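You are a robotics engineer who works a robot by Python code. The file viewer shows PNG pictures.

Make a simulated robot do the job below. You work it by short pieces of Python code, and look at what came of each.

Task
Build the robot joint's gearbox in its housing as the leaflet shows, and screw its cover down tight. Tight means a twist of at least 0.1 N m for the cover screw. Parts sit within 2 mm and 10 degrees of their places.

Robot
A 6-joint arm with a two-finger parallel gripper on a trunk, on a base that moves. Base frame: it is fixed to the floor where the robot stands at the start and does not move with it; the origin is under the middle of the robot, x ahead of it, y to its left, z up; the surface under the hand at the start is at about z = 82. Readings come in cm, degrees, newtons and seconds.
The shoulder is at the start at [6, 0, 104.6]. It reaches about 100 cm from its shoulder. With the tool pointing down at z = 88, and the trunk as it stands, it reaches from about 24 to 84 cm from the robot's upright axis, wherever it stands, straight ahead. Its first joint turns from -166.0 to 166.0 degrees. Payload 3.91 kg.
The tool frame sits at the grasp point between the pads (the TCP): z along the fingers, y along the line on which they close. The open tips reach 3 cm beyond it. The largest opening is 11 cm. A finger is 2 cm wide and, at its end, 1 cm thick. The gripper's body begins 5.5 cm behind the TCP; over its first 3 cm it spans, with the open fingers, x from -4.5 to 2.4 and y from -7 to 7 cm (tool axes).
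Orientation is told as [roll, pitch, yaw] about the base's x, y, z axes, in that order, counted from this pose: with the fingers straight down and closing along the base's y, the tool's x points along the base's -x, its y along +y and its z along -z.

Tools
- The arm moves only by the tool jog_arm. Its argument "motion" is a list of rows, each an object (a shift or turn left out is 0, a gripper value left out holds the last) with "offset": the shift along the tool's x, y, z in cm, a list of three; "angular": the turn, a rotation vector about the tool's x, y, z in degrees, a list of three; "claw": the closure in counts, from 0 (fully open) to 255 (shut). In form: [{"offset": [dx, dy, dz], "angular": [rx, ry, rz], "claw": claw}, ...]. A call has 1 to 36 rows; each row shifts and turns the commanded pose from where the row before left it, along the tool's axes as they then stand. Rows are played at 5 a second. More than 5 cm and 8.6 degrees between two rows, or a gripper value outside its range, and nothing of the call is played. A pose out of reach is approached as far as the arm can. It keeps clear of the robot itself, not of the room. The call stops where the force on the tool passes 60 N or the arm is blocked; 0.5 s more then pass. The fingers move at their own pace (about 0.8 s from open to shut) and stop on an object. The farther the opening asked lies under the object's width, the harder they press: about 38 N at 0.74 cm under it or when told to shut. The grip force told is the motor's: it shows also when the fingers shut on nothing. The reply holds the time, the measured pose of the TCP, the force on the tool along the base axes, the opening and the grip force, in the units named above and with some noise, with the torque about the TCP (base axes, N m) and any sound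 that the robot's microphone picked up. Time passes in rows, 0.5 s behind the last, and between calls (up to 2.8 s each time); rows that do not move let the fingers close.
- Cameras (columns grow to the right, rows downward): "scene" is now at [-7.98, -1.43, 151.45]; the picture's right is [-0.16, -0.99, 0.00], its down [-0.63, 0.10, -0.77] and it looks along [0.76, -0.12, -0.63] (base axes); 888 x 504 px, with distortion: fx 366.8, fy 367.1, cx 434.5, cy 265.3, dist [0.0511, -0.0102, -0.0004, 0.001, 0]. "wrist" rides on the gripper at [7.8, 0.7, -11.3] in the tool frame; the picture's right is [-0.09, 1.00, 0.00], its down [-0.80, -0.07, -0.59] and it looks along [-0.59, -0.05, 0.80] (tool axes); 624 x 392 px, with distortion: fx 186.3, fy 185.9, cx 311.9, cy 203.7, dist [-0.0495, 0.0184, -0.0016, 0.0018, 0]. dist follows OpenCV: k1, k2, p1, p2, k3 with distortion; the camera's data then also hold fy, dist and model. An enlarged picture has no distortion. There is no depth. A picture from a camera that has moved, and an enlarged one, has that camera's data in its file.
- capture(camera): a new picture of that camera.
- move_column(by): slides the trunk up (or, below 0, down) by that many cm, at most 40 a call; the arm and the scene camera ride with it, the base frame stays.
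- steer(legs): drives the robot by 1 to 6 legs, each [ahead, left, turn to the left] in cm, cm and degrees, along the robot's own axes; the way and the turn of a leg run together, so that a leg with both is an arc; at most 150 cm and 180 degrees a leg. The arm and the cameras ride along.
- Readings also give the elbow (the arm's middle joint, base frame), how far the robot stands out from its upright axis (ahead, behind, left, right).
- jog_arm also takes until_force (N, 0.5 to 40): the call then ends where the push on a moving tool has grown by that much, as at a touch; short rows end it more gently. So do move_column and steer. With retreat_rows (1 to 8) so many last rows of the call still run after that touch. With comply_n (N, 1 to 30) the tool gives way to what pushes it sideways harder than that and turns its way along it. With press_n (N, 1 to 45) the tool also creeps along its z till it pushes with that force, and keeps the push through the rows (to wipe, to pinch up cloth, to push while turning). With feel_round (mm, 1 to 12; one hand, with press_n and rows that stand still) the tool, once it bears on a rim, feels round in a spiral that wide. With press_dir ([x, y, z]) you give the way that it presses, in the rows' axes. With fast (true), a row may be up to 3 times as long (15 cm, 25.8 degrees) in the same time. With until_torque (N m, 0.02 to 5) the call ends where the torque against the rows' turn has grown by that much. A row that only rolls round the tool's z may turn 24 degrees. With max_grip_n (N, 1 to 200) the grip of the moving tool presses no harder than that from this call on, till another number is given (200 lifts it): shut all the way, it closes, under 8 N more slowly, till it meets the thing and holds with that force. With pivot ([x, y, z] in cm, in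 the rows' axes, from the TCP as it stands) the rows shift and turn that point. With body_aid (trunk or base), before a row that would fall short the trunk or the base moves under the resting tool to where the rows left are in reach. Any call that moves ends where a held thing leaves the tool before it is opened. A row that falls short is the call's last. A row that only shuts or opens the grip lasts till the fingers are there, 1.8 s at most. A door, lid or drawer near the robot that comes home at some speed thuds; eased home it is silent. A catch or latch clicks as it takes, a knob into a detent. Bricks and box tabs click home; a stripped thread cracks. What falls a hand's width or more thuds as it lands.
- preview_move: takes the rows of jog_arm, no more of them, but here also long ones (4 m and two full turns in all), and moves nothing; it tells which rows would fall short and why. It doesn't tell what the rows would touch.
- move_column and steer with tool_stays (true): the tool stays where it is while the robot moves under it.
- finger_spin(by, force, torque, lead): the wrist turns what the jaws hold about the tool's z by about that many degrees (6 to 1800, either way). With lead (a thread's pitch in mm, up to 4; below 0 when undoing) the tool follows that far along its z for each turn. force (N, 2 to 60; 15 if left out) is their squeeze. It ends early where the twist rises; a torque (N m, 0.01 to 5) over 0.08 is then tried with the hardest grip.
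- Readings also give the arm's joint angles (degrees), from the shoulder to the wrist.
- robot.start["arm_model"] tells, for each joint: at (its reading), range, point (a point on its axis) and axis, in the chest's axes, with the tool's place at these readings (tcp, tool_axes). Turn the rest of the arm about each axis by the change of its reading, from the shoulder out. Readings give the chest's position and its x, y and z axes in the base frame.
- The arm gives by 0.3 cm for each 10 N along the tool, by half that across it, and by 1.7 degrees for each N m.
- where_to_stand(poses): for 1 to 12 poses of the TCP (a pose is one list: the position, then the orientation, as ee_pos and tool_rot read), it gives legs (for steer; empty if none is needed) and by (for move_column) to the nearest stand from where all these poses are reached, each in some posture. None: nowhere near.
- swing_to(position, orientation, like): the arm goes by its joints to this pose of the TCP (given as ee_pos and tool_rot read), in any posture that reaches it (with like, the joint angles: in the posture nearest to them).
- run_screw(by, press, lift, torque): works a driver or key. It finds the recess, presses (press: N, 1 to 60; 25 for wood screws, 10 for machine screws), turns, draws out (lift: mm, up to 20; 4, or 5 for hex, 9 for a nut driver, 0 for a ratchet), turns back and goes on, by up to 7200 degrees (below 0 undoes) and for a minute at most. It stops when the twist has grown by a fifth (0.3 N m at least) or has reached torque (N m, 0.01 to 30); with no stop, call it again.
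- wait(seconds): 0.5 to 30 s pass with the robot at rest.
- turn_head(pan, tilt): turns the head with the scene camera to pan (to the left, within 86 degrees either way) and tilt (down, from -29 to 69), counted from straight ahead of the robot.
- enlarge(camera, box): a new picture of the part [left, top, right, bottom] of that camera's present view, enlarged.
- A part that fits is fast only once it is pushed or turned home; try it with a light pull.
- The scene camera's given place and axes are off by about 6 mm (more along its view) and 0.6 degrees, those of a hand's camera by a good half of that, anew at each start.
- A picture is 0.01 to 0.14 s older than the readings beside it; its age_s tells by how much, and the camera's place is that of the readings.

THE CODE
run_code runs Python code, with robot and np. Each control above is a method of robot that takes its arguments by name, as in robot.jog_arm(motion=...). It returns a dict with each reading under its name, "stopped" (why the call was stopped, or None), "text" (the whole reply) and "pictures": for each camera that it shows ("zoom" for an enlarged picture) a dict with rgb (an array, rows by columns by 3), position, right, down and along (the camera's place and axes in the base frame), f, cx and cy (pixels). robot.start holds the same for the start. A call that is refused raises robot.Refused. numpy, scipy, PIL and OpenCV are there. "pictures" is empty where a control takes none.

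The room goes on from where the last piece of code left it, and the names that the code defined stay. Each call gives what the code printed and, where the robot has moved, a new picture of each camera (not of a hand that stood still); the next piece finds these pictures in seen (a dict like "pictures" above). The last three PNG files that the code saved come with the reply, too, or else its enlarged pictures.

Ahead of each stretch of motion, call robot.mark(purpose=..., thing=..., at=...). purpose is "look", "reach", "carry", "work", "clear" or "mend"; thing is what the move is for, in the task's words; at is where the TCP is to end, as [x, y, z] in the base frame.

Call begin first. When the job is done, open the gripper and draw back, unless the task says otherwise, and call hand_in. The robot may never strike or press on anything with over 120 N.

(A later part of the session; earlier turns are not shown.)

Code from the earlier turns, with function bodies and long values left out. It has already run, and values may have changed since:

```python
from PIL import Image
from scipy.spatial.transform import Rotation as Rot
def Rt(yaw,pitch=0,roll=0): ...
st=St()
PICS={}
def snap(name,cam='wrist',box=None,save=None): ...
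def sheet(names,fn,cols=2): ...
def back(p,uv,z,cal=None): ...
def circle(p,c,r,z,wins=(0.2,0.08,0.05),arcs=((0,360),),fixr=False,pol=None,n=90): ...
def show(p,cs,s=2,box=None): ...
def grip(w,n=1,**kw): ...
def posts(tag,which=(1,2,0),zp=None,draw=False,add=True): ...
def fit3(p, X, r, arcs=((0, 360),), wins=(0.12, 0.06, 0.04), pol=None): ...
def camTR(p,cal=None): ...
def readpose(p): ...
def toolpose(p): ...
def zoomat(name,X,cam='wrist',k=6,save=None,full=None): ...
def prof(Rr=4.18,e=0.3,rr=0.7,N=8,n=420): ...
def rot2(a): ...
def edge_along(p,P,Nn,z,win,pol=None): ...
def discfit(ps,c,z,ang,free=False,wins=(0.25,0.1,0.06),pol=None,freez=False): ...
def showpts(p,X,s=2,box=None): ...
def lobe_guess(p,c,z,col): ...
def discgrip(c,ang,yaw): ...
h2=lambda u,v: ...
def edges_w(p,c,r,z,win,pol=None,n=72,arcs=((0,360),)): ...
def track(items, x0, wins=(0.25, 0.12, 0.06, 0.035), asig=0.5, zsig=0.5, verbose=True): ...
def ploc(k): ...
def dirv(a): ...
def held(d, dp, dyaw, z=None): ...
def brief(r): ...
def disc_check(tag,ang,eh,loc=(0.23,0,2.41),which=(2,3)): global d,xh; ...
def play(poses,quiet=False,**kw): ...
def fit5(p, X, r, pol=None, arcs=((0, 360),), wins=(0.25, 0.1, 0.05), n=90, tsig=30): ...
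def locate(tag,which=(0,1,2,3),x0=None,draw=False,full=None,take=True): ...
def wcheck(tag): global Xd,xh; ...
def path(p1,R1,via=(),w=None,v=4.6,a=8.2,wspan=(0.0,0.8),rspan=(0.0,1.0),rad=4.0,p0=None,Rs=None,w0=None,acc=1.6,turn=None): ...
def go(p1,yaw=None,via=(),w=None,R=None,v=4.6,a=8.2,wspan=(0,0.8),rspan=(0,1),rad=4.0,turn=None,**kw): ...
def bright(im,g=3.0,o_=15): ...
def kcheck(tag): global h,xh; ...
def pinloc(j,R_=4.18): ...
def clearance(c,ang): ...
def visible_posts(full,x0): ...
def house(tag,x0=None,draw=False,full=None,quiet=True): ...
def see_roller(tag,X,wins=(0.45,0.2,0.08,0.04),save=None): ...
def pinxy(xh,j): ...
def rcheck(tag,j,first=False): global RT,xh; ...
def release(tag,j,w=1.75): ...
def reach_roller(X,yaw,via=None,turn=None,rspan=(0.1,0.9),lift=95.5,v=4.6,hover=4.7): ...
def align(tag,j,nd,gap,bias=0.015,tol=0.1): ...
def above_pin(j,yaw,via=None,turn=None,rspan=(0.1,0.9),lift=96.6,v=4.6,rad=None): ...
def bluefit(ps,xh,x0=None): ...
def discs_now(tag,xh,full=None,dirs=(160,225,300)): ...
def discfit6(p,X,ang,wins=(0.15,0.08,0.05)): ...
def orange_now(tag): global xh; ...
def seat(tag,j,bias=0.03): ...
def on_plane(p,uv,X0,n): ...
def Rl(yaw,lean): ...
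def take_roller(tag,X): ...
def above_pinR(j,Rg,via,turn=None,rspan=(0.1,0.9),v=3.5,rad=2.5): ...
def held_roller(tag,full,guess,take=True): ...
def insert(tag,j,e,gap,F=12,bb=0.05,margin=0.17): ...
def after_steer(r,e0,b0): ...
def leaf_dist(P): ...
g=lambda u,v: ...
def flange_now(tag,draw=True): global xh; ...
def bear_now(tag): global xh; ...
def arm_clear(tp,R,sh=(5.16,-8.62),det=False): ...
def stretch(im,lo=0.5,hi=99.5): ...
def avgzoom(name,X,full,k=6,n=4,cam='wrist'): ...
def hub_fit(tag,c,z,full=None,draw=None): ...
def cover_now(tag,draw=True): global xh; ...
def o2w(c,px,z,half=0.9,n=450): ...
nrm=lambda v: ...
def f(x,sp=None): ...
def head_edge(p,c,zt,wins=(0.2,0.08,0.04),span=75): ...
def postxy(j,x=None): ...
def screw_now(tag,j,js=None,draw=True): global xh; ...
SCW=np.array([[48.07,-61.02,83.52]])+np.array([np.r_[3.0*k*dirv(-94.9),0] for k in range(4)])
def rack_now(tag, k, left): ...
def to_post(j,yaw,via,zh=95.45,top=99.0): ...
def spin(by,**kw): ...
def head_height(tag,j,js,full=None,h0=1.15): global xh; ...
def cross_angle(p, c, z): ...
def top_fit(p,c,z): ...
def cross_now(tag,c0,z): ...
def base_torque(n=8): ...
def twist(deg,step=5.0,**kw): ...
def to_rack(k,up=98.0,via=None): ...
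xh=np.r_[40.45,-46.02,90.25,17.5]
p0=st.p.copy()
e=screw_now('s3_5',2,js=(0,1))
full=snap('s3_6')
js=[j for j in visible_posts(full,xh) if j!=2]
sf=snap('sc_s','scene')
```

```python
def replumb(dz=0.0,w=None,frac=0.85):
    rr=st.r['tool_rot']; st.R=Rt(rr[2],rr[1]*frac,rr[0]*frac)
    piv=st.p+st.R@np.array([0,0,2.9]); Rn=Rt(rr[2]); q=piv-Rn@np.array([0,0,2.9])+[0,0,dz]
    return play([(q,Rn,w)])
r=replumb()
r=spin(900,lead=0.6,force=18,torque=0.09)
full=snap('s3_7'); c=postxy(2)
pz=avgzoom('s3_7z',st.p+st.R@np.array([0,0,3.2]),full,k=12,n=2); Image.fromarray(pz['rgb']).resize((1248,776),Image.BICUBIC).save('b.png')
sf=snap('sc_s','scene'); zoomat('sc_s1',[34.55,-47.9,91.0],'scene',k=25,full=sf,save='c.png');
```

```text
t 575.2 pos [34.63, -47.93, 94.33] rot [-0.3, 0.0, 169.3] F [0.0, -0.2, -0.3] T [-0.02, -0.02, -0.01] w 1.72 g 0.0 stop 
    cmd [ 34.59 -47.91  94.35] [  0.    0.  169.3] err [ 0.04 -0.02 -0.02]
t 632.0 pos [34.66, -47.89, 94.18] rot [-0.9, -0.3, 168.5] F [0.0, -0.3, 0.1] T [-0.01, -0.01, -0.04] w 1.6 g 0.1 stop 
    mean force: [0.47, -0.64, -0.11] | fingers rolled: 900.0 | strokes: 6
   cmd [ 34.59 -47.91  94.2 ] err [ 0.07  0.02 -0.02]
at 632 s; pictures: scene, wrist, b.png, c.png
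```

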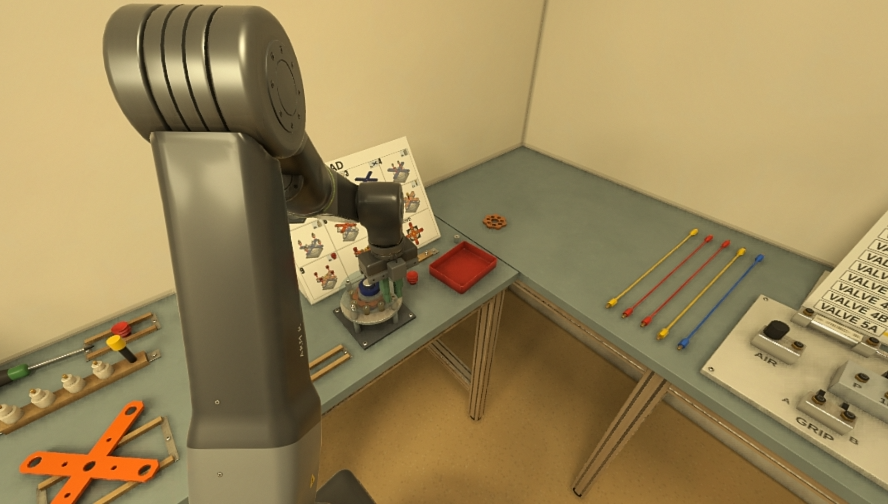

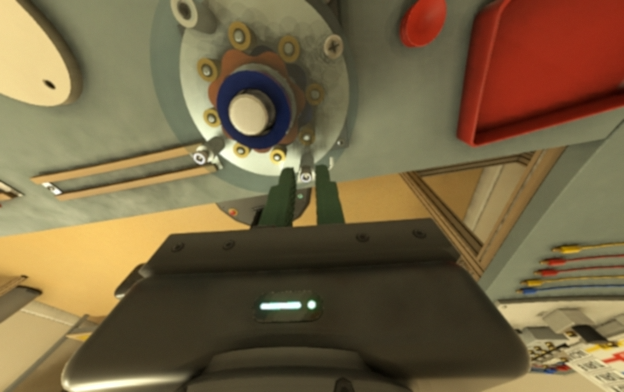

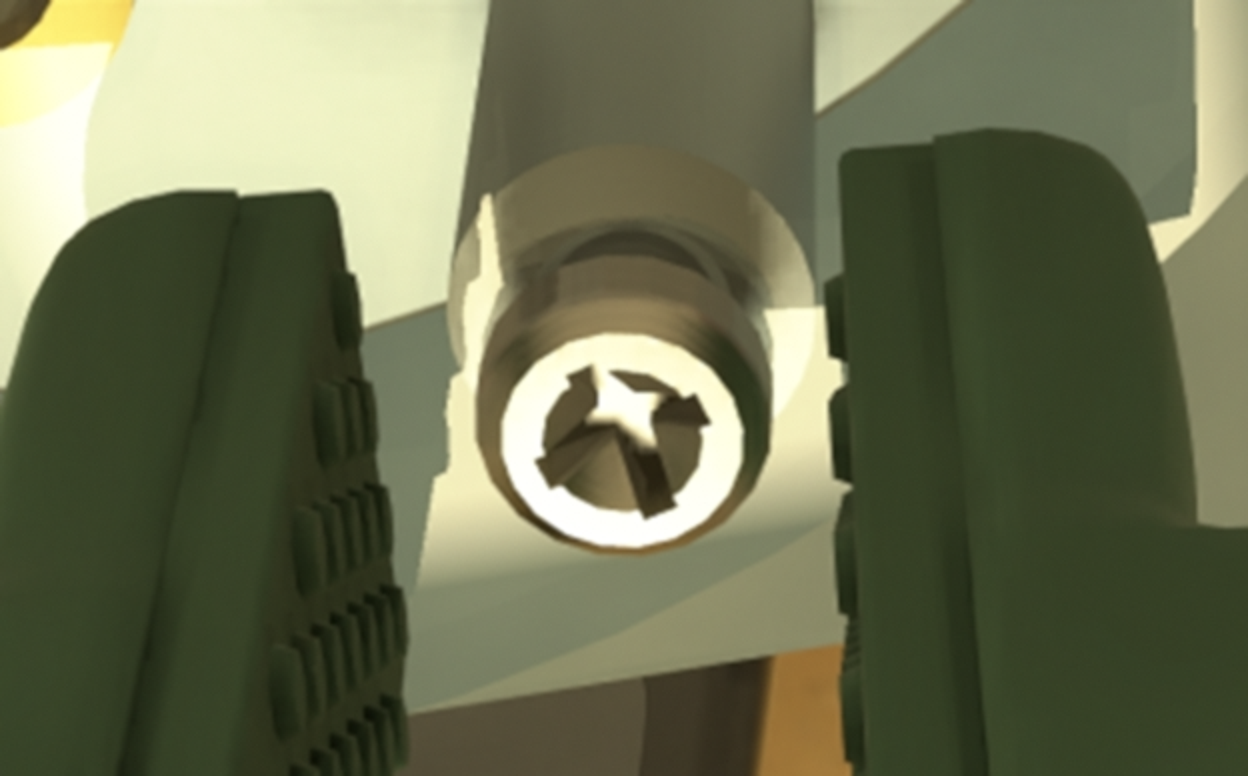

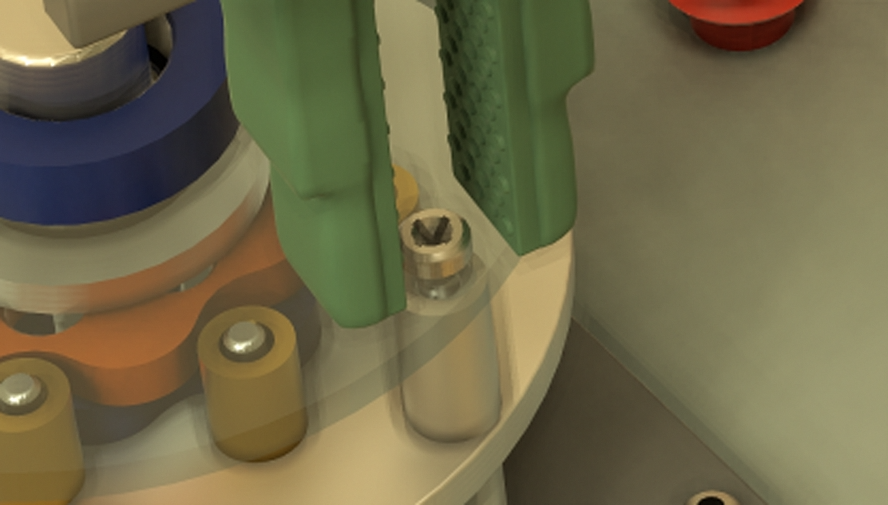

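```python
def roll_rows(deg,w=None,dz=0.0,step=23.5):
    # deg>0: clockwise seen from above
    n=int(np.ceil(abs(deg)/step)); R0_=st.R.copy()
    return [(st.p+[0,0,dz*(i+1)/n],R0_@Rot.from_euler('z',deg*(i+1)/n,degrees=True).as_matrix(),w) for i in range(n)]
r=replumb(dz=-0.07,w=1.75)
r=play(roll_rows(-235,1.75))
full=snap('s3_8'); pz=avgzoom('s3_8z',st.p+st.R@np.array([0,0,3.2]),full,k=12,n=2); Image.fromarray(pz['rgb']).save('a.png')
r=grip(0.0,max_grip_n=200)
r=play(roll_rows(235,None,step=20),until_torque=0.07)
full=snap('s3_9'); pz=avgzoom('s3_9z',st.p+st.R@np.array([0,0,3.2]),full,k=12,n=2); Image.fromarray(pz['rgb']).save('b.png')
```

```text
t 633.2 pos [34.7, -47.83, 94.13] rot [0.0, 0.4, 168.4] F [1.1, 0.3, -0.7] T [0.01, 0.04, 0.0] w 1.71 g 0.0 stop 
    cmd [ 34.58 -47.87  94.13] [  0.    0.  168.5] err [0.12 0.04 0.  ]
t 635.6 pos [34.72, -47.82, 94.13] rot [-0.1, 0.1, 43.7] F [-0.1, 0.1, 0.2] T [0.0, 0.03, 0.03] w 1.71 g 0.1 stop 
    cmd [ 34.58 -47.87  94.13] [ 0.   0.  43.5] err [0.14 0.05 0.  ]
t 636.4 pos [34.71, -47.83, 94.09] rot [0.2, 0.1, 43.6] F [0.5, 0.7, -0.1] T [0.02, 0.04, 0.02] w 0.91 g 38.6 stop 
    mean force: [-0.21, 0.54, 0.46]
    cmd [ 34.58 -47.87  94.13] [ 0.   0.  43.5] err [ 0.13  0.04 -0.04]
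t 637.3 pos [34.69, -47.88, 94.1] rot [0.2, 0.1, 28.8] F [0.6, 0.4, -0.3] T [-0.02, -0.03, -0.02] w 0.92 g 38.1 stop stopped in row 3: the torque grew by the amount asked; the commanded pose is now the measured one
    cmd [ 34.69 -47.88  94.1 ] [ 0.2  0.1 28.8] err [0. 0. 0.]
at 637 s; pictures: scene, wrist, a.png, b.png
```

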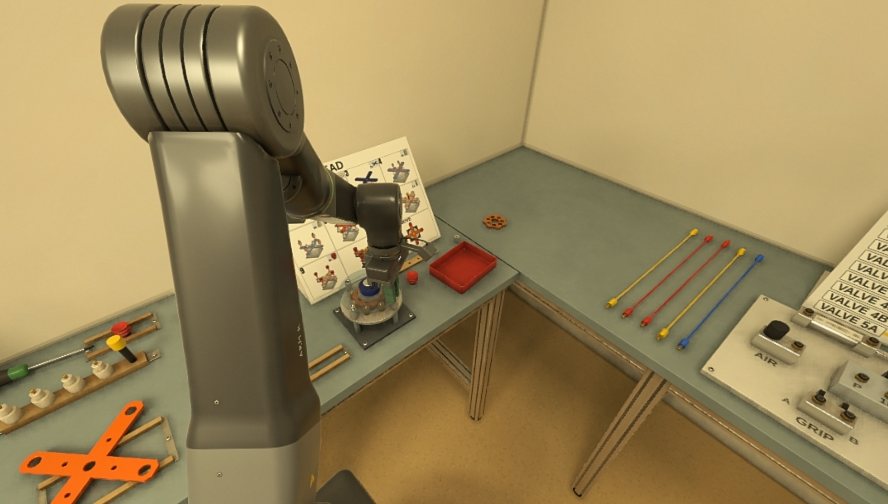

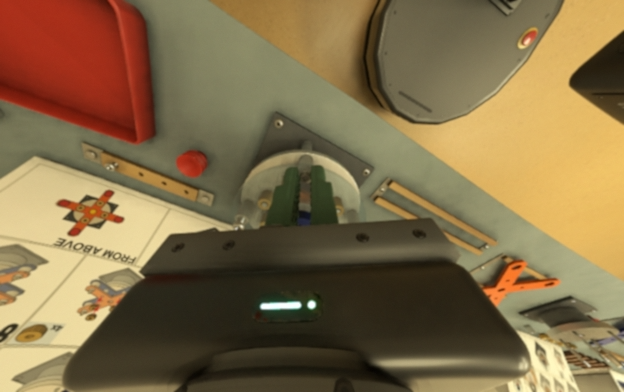

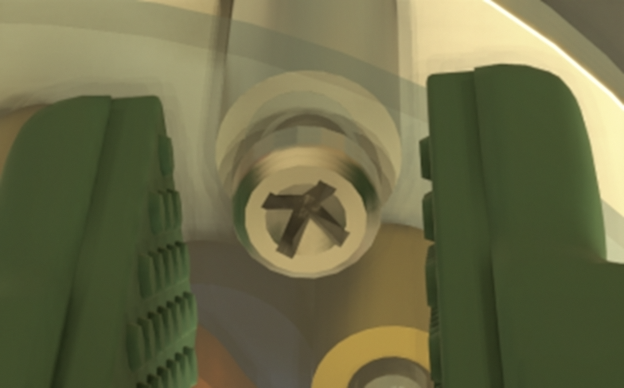

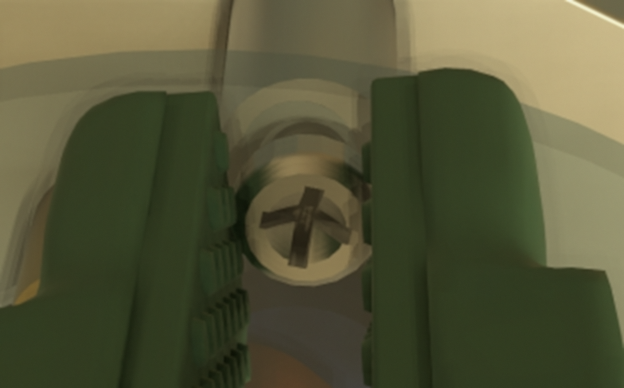

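```python
robot.mark(purpose='clear',thing='cover screw',at=[float(st.p[0]),float(st.p[1]),97.0])
r=grip(1.9)
SCW[:,1]+=0.05; SCW[:,0]+=0.05
P=to_rack(3,up=96.8)
print([np.round(q,1).tolist() for q,Q,w in P],min(min(arm_clear(q,Q)[:3]) for q,Q,w in P))
robot.mark(purpose='reach',thing='cover screw',at=[*SCW[3,:2],86.0])
r=play(P)
def last_now(tag):
    # the last screw; the empty holes of the rack (3 cm pitch) give the height
    full=snap(tag); zt=83.5
    p=avgzoom(tag+'_3',SCW[3],full,k=10,n=2); kk=head_edge(p,SCW[3,:2],zt,wins=(0.3,0.12,0.05,0.04),span=60); o_,_=camTR(p)
    hs=[];ims=[show(p,[(*kk['c'],zt,0.44),kk],2,(190,70,434,314))]
    for j in (1,0):
        c=kk['c']+(3-j)*3*dirv(85.1); ph=avgzoom(tag+'_h%d'%j,[*c,zt-1.0],full,k=10,n=2); kh=circle(ph,c,0.35,zt-1.0,wins=(0.25,0.1,0.05),pol=(1,1,0)); hs.append(kh); ims.append(show(ph,[kh],2,(190,70,434,314)))
    sheet(ims,'a.png',3)
    s=9.0/np.linalg.norm(hs[1]['c']-kk['c']); s2=3.0/np.linalg.norm(hs[1]['c']-hs[0]['c'])
    X=o_+(np.r_[kk['c'],zt]-o_)*s
    print('scale',s,s2,[round(h['r'],3) for h in hs],'screw',X,'in tool',st.R.T@(X-st.p)); return X
X=last_now('s4_0')
```

```text
t 638.0 pos [34.7, -47.85, 94.25] rot [0.3, 0.2, 28.8] F [0.0, 0.1, 0.5] T [-0.01, 0.01, 0.0] w 1.95 g 0.2 stop 
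    mean force: [0.09, 0.27, -0.25]
    cmd [ 34.69 -47.88  94.1 ] [ 0.2  0.1 28.8] err [0.01 0.03 0.15]
[[34.7, -47.9, 94.9], [34.8, -48.0, 96.1], [35.9, -49.7, 97.2], [37.8, -52.7, 97.2], [39.8, -55.8, 97.1], [41.8, -58.9, 97.0], [43.8, -61.9, 96.9], [45.6, -65.0, 96.4], [46.6, -67.6, 94.0], [47.2, -69.6, 91.1], [47.3, -70.1, 88.7], [47.4, -70.1, 87.5]] 5.6
t 640.9 pos [47.47, -70.01, 87.47] rot [-0.4, 0.1, -4.8] F [0.0, -0.3, -0.6] T [-0.05, -0.01, -0.04] w 1.95 g 0.1 stop 
    cmd [ 47.35 -70.14  87.5 ] [ 0.  0. -5.] err [ 0.12  0.13 -0.03]
scale 0.9973246151543887 0.9966505675500822 [np.float64(0.296), np.float64(0.297)] screw [ 47.33 -70.32  83.54] in tool [ 0.01 -0.18  3.96]
at 641 s; pictures: scene, wrist, a.png
```

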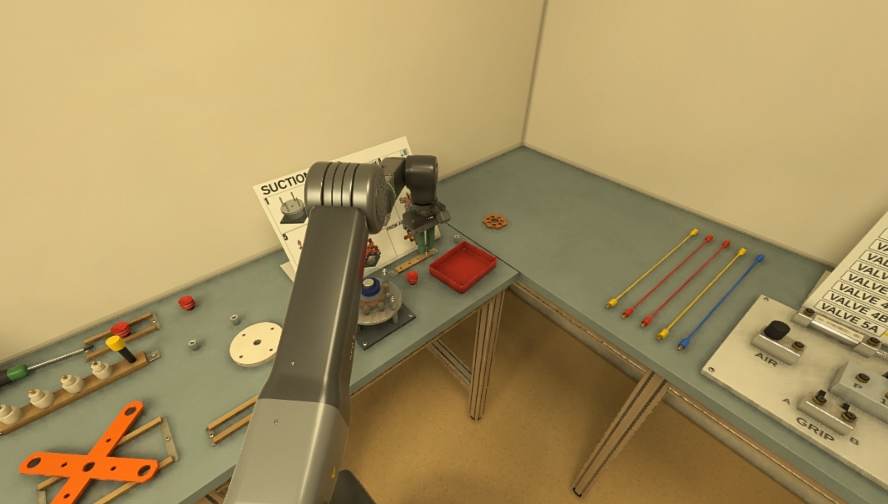

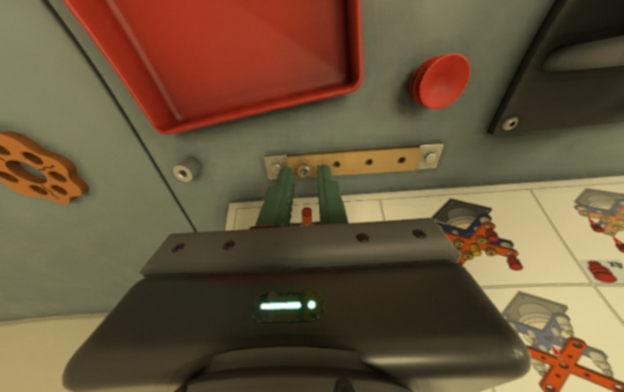

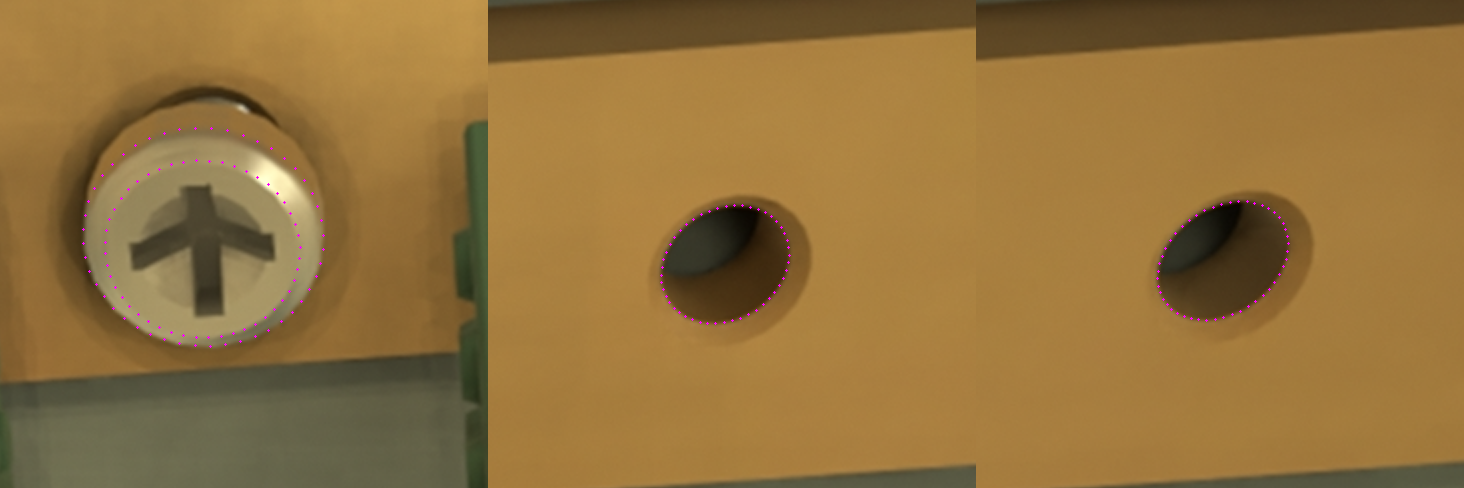

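```python
p0=st.p.copy()
r=go([X[0],p0[1]-0.09,X[2]+2.55],via=[[X[0],p0[1]-0.09,p0[2]-0.6]],rad=0.3,v=0.7,until_force=4)
SCW[3,:2]=X[:2]+[0,0.08]
X=last_now('s4_1')
```

```text
t 641.8 pos [47.36, -70.16, 86.17] rot [-0.4, 0.1, -4.8] F [-0.7, 0.2, -0.3] T [-0.02, -0.02, -0.01] w 1.95 g 0.1 stop 
    cmd [ 47.33 -70.23  86.09] [ 0.  0. -5.] err [0.03 0.07 0.08]
scale 1.00277649880384 1.0005711767224683 [np.float64(0.295), np.float64(0.295)] screw [ 47.4  -70.28  83.46] in tool [-0.07 -0.05  2.63]
at 642 s; pictures: scene, wrist, a.png
```

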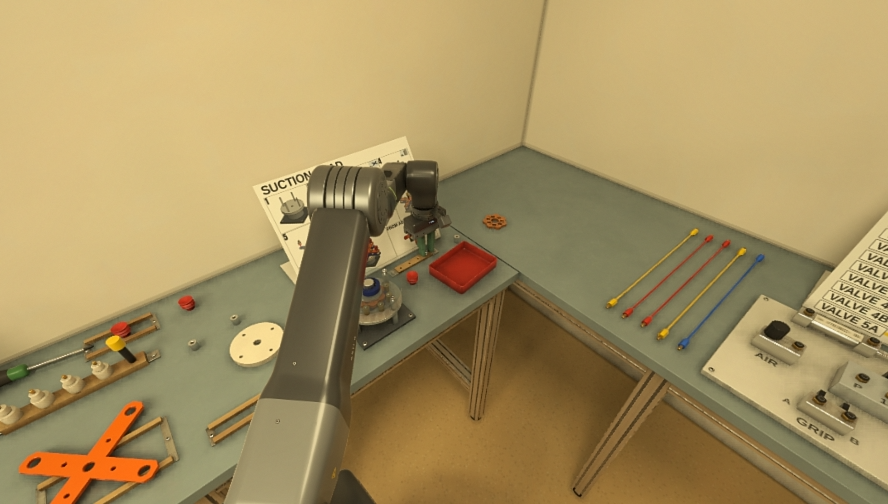

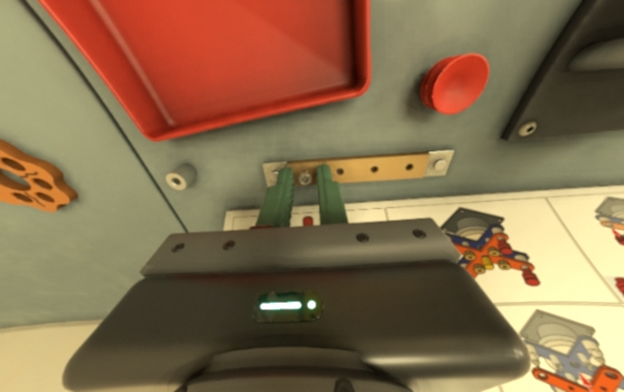

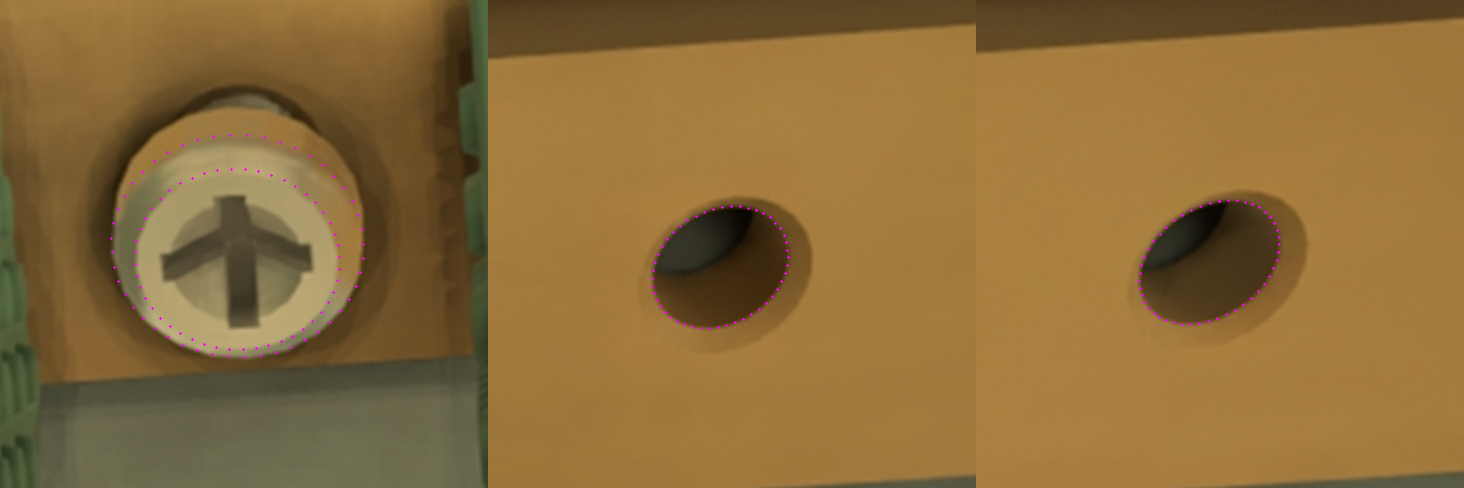

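```python
r=grip(0.0,max_grip_n=20)
full=snap('s4_2'); Xs=st.p+st.R@np.array([-0.06,-0.02,2.61])
pz=avgzoom('s4_2z',Xs,full,k=12,n=2); kt=circle(pz,Xs,0.435,Xs[2],wins=(0.12,0.06,0.04),fixr=True)
SWt=st.R.T@(np.r_[kt['c'],Xs[2]]-st.p); print(SWt,kt['inl'])
show(pz,[kt],1).save('c.png')
xh=np.r_[40.52,-46.05,90.28,17.3]; FILLED={1,2,3}
if 0.9<r['width']<1.15:
    P=to_post(0,-5,[[46.9,-60.0,97.8]],top=97.8,zh=95.5)
    print([np.round(q,1).tolist() for q,Q,w in P],min(min(arm_clear(q,Q)[:3]) for q,Q,w in P))
    r=play(P)
    e=screw_now('s4_3',0,js=(1,3))
```

```text
t 643.0 pos [47.34, -70.16, 86.15] rot [-0.3, 0.2, -4.8] F [0.2, -0.2, -0.2] T [0.0, -0.05, 0.03] w 1.0 g 20.6 stop 
    mean force: [0.0, -0.07, -0.02]
    cmd [ 47.33 -70.23  86.09] [ 0.  0. -5.] err [0.01 0.07 0.06]
[-0.1  -0.01  2.61] 0.5888888888888889
[[47.3, -70.2, 86.6], [47.3, -70.2, 87.7], [47.3, -70.2, 90.0], [47.3, -69.3, 93.2], [47.2, -66.3, 94.9], [47.0, -63.2, 96.3], [46.9, -59.9, 97.5], [46.8, -56.5, 97.8], [46.7, -53.1, 97.8], [46.6, -49.6, 97.8], [46.5, -46.2, 97.8], [46.5, -44.4, 96.6], [46.5, -44.2, 95.5]] 5.2
t 646.1 pos [46.66, -44.0, 95.61] rot [0.0, -0.1, -4.8] F [0.2, -0.2, -0.1] T [0.01, -0.01, 0.01] w 1.0 g 21.3 stop 
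    cmd [ 46.48 -44.19  95.5 ] [ 0.  0. -5.] err [0.18 0.19 0.11]
 fit [40.45, -45.849, 90.681, 16.904] inl [0.46, 0.5, 0.94]
post minus screw [-0.16  0.18] post minus axis [-0.06  0.16] head top over posts 2.209 fingertips over cover 1.269
at 646 s; pictures: scene, wrist, c.png, a.png, b.png
```

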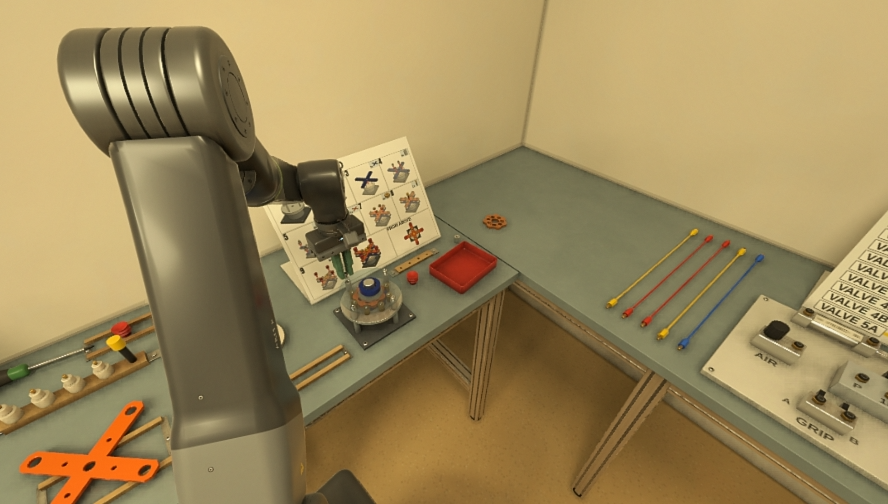

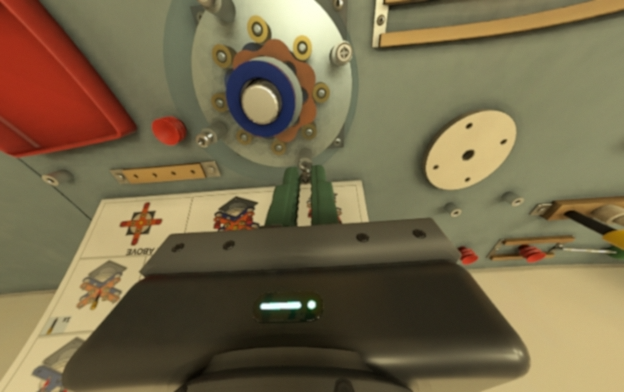

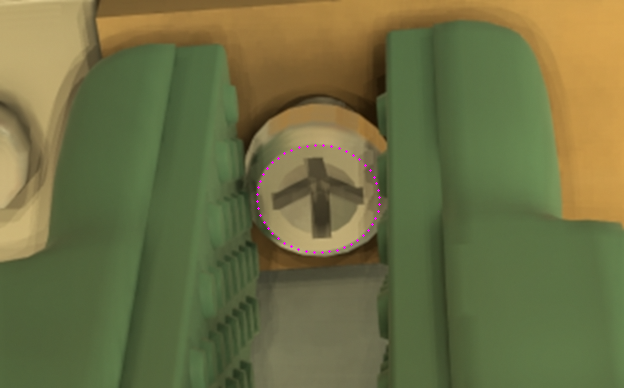

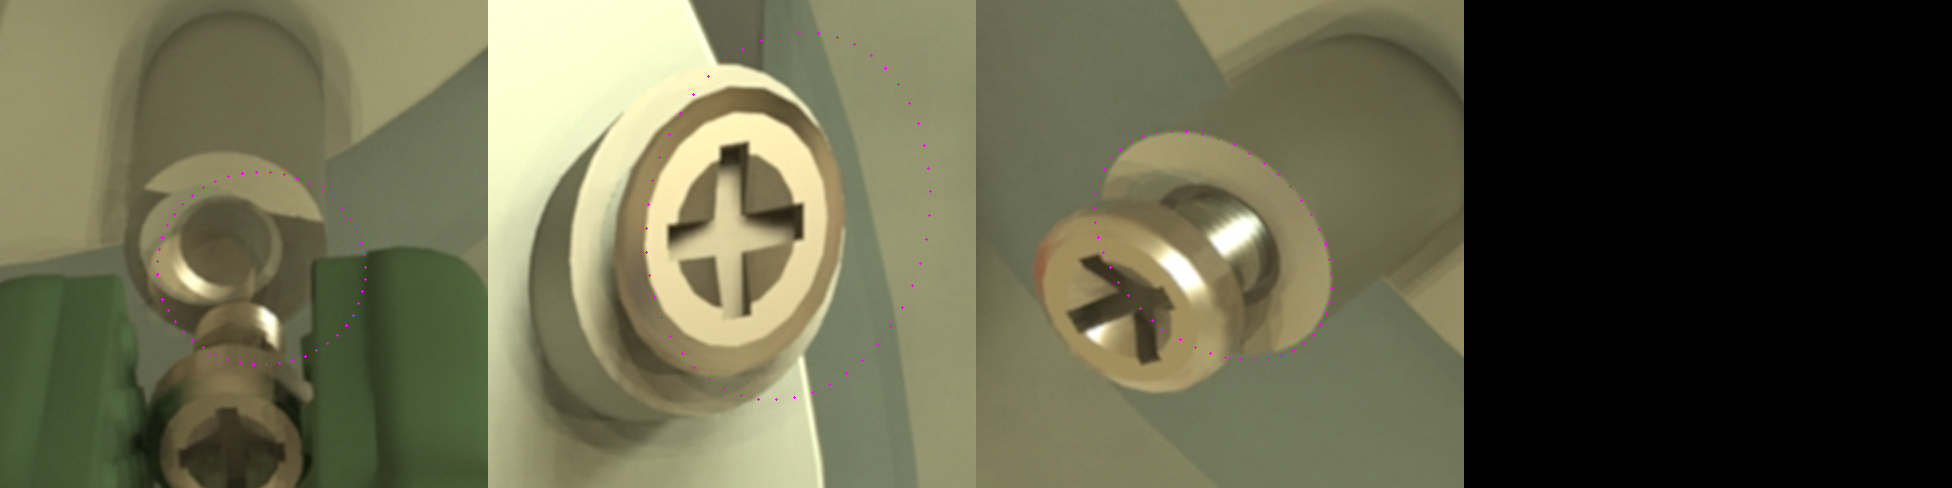

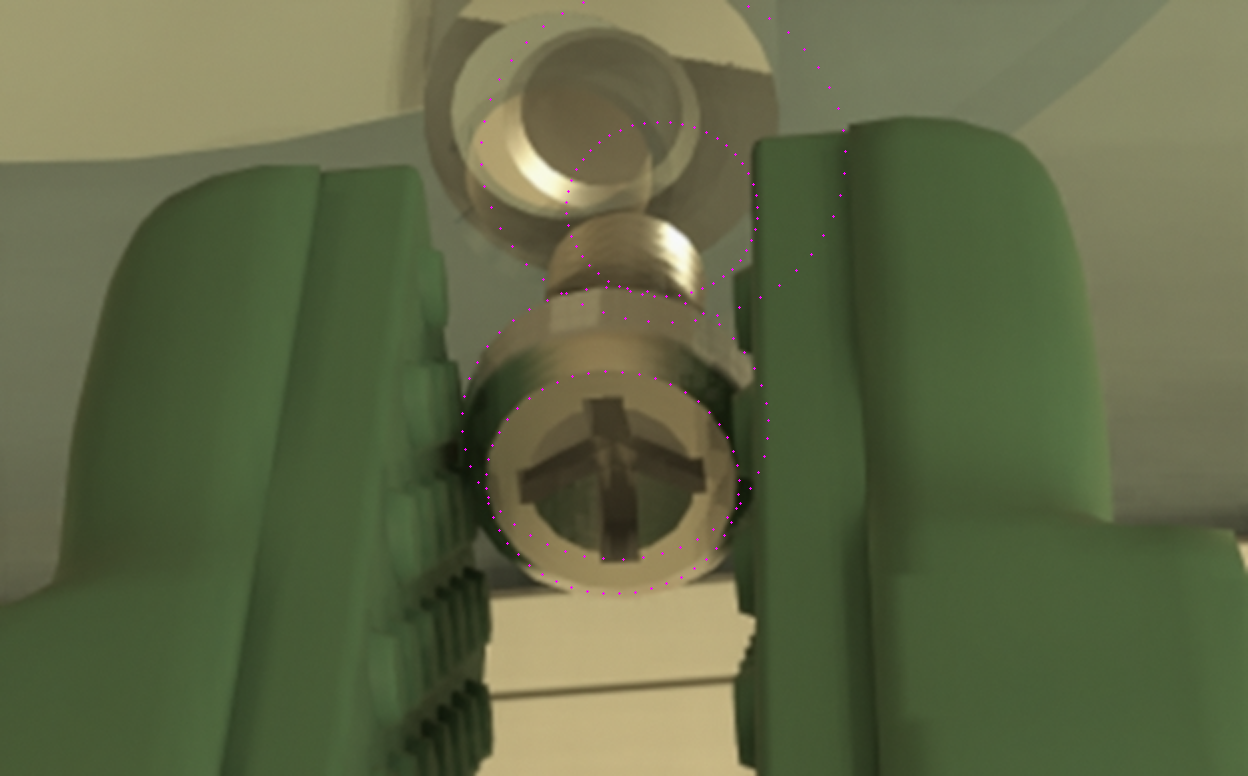

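```python
full=PICS['s4_3']
def house3(tag,x0,full,spec,draw='a.png',wins=(0.12,0.06,0.035)):
    items=[]; o_,_=camTR(full)
    for j,half in spec:
        c=postxy(j,x0); p=zoomat(tag+'_P%d'%j,np.r_[c,x0[2]],full=full,k=7); d=o_[:2]-c; az=np.degrees(np.arctan2(d[1],d[0]))
        items+=[(p,ploc(j),0,0.702,None,((az-half,az+half),))]
    x=track(items,x0,wins)
    if draw: sheet([show(it[0],[(*(x[:2]+rot2(x[3])@it[1]),x[2],0.702)],2,(190,70,434,314)) for it in items],draw,4)
    return x
z0=90.22
c0_=back(PICS['s4_3z'],np.array([602,115])/2,z0)[0,:2]
c1_=back(PICS['s4_3_P1'],np.array([190+(706-488)/2,70+240/2]),z0)[0,:2]
c3_=back(PICS['s4_3_P3'],np.array([190+(1215-976)/2,70+245/2]),z0)[0,:2]
print(np.linalg.norm(c1_-c3_),np.linalg.norm(c0_-c1_),np.linalg.norm(c0_-c3_))
cen=(c1_+c3_)/2; d=c0_-cen
xh=house3('s4_3',np.r_[cen,z0,np.degrees(np.arctan2(d[1],d[0]))],full,[(0,110),(1,90),(3,80)])
pz=PICS['s4_3z']; c=postxy(0)
kc=circle(pz,back(pz,np.array([576,115])/2,xh[2])[0],0.44,xh[2],wins=(0.04,0.03),pol=(-1,-1,-1),fixr=True,arcs=((-90,90),(230,270)))
print('cover hole minus post',kc['c']-c,kc['inl'])
hd=st.p+st.R@SWt; print('post minus screw',c-hd[:2],'head top over post',hd[2]-xh[2])
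show(pz,[(*c,xh[2],0.702),kc],2).save('b.png')
```

```text
12.425743949924852 8.784828094629708 8.790650883189882
 fit [40.507, -46.162, 90.127, 17.315] inl [0.89, 1.0, 1.0]
cover hole minus post [-0.03 -0.14] 0.8363636363636363
post minus screw [-0.12 -0.09] head top over post 2.762808711510729
at 646 s; pictures: a.png, b.png
```

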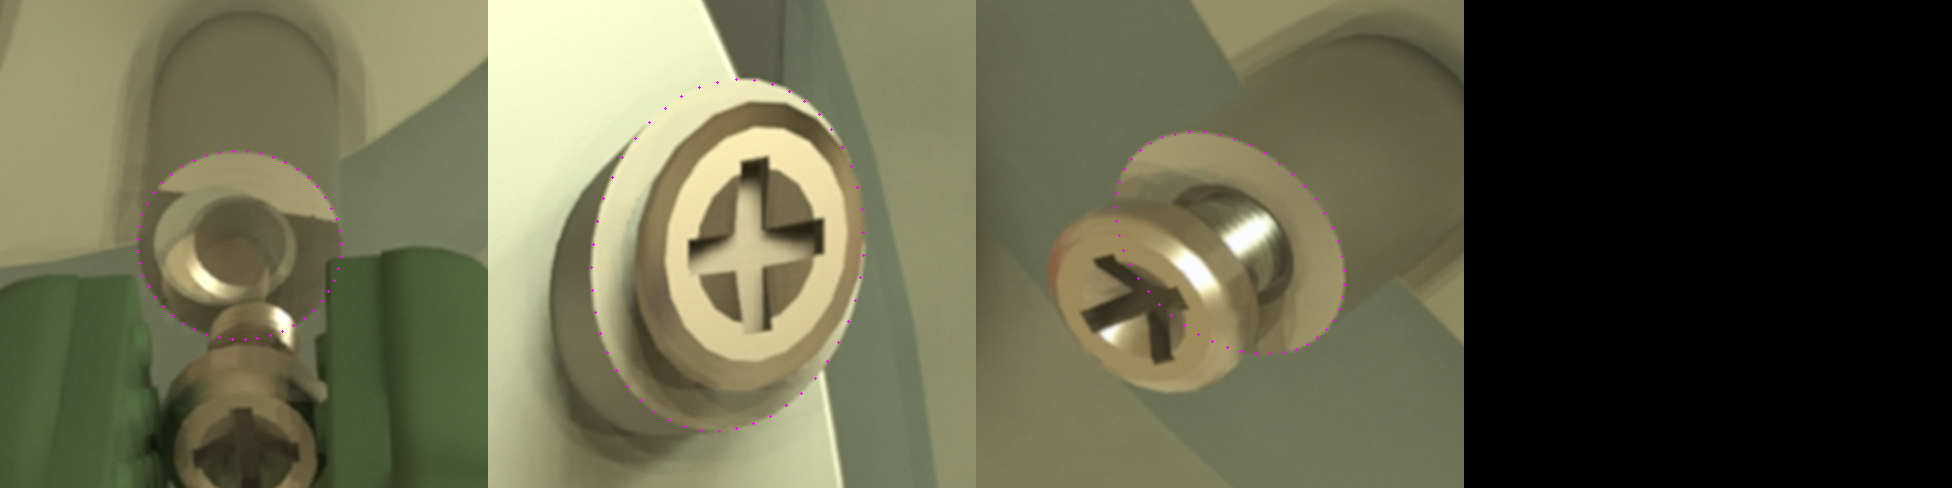

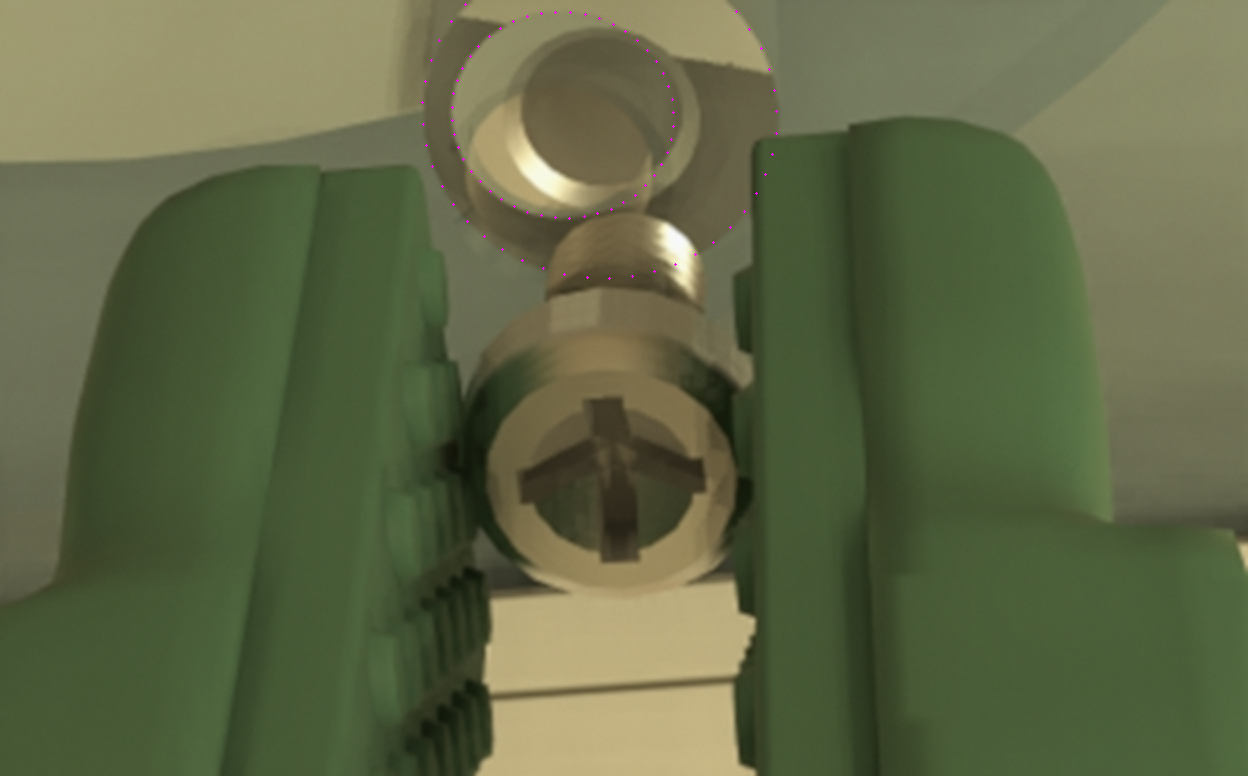

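```python
def screw_now3(tag,j,spec,dxy=(0,0)):
    global xh
    full=snap(tag); hd=st.p+st.R@SWt
    xh=house3(tag,xh,full,spec,wins=(0.2,0.12,0.06,0.035))
    e=postxy(j)-hd[:2]
    print('post minus screw',e,'aim error',e+np.array(dxy),'post minus axis',postxy(j)-st.p[:2],'head top over posts',round(hd[2]-xh[2],3))
    pz=avgzoom(tag+'z',[*hd[:2],hd[2]-0.7],full,k=12,n=2)
    show(pz,[(*hd[:2],hd[2],0.44),(*postxy(j),xh[2],0.702)],2).save('b.png'); return e
r=go(st.p+[-0.09,-0.11,-0.52],v=0.25,until_force=3)
e=screw_now3('s4_4',0,[(0,80),(1,90),(3,80)],(-0.02,-0.085))
```

```text
t 647.0 pos [46.56, -44.32, 95.09] rot [0.0, -0.2, -4.8] F [-0.7, -0.6, 0.7] T [-0.03, 0.0, 0.02] w 1.0 g 20.8 stop 
    cmd [ 46.39 -44.3   94.98] [ 0.  0. -5.] err [ 0.17 -0.02  0.11]
 fit [40.502, -46.106, 90.165, 17.342] inl [0.91, 0.97, 1.0]
post minus screw [-0.03  0.08] aim error [-0.05 -0.  ] post minus axis [0.07 0.06] head top over posts 2.205
at 647 s; pictures: scene, wrist, a.png, b.png
```

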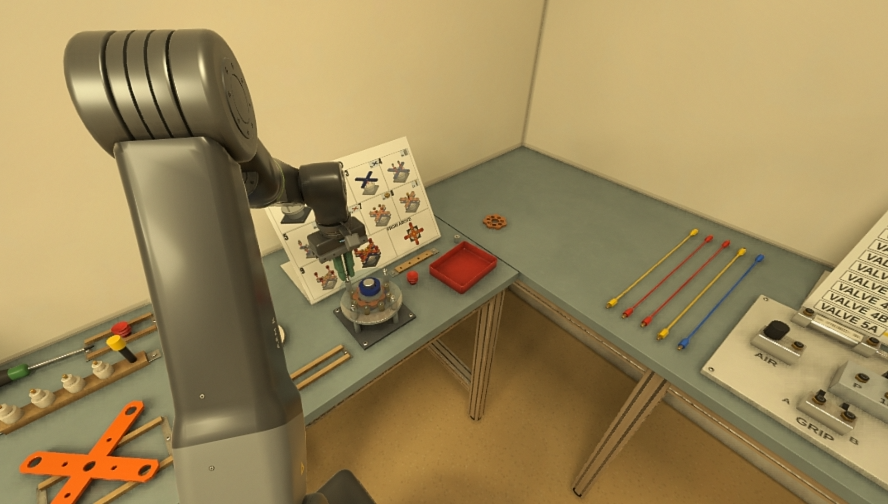

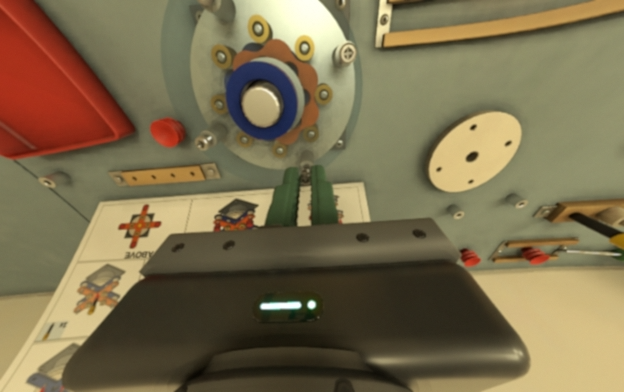

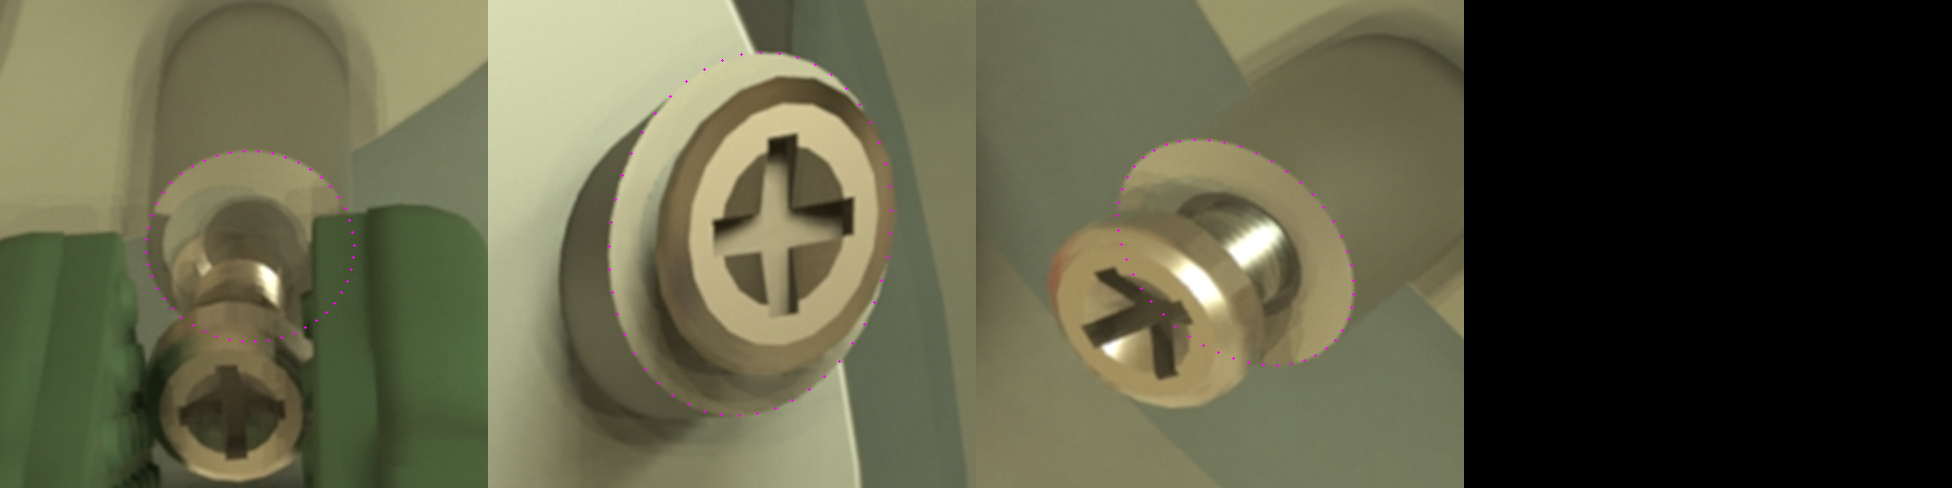

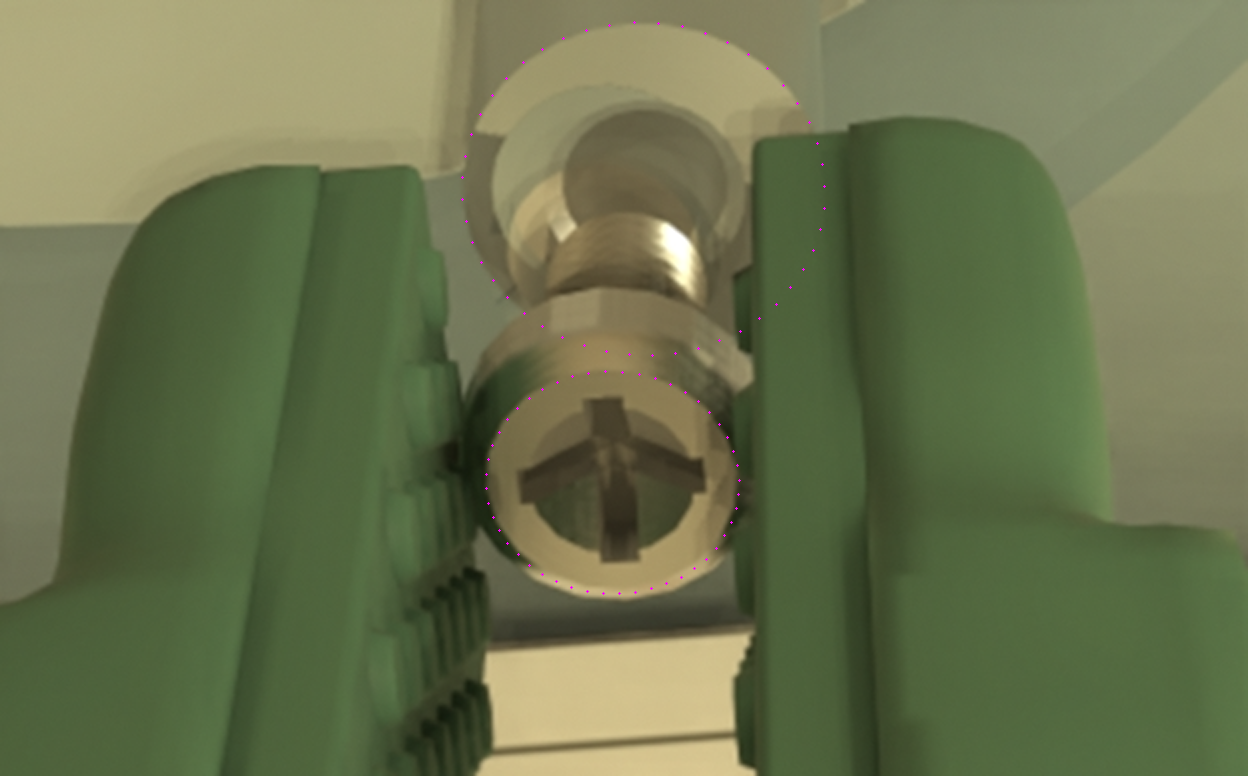

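```python
p0=st.p.copy()
r=go(p0+[-0.025,-0.015,-1.0],via=[p0+[-0.025,-0.015,-0.1]],rad=0.05,v=0.15,until_force=3.5)
e=screw_now3('s4_5',0,[(0,60),(1,90),(3,80)],(-0.02,-0.085))
sf=snap('sc_s','scene'); zoomat('sc_s1',[*postxy(0),91.0],'scene',k=25,full=sf,save='c.png');
```

```text
t 648.5 pos [46.42, -44.16, 94.5] rot [0.3, 0.0, -4.8] F [1.7, 3.4, 0.5] T [0.1, -0.04, 0.0] w 1.0 g 19.1 stop stopped in row 5: the force on the tool changed by as much as was asked; the commanded pose now lies on the row's line, as far along as the tool got
    cmd [ 46.36 -44.32  94.5 ] [ 0.  0. -5.] err [0.06 0.16 0.  ]
 fit [40.563, -46.224, 90.327, 17.33] inl [1.0, 0.97, 1.0]
post minus screw [ 0.05 -0.02] aim error [ 0.03 -0.11] post minus axis [ 0.16 -0.05] head top over posts 1.563
at 649 s; pictures: scene, wrist, a.png, b.png, c.png
```

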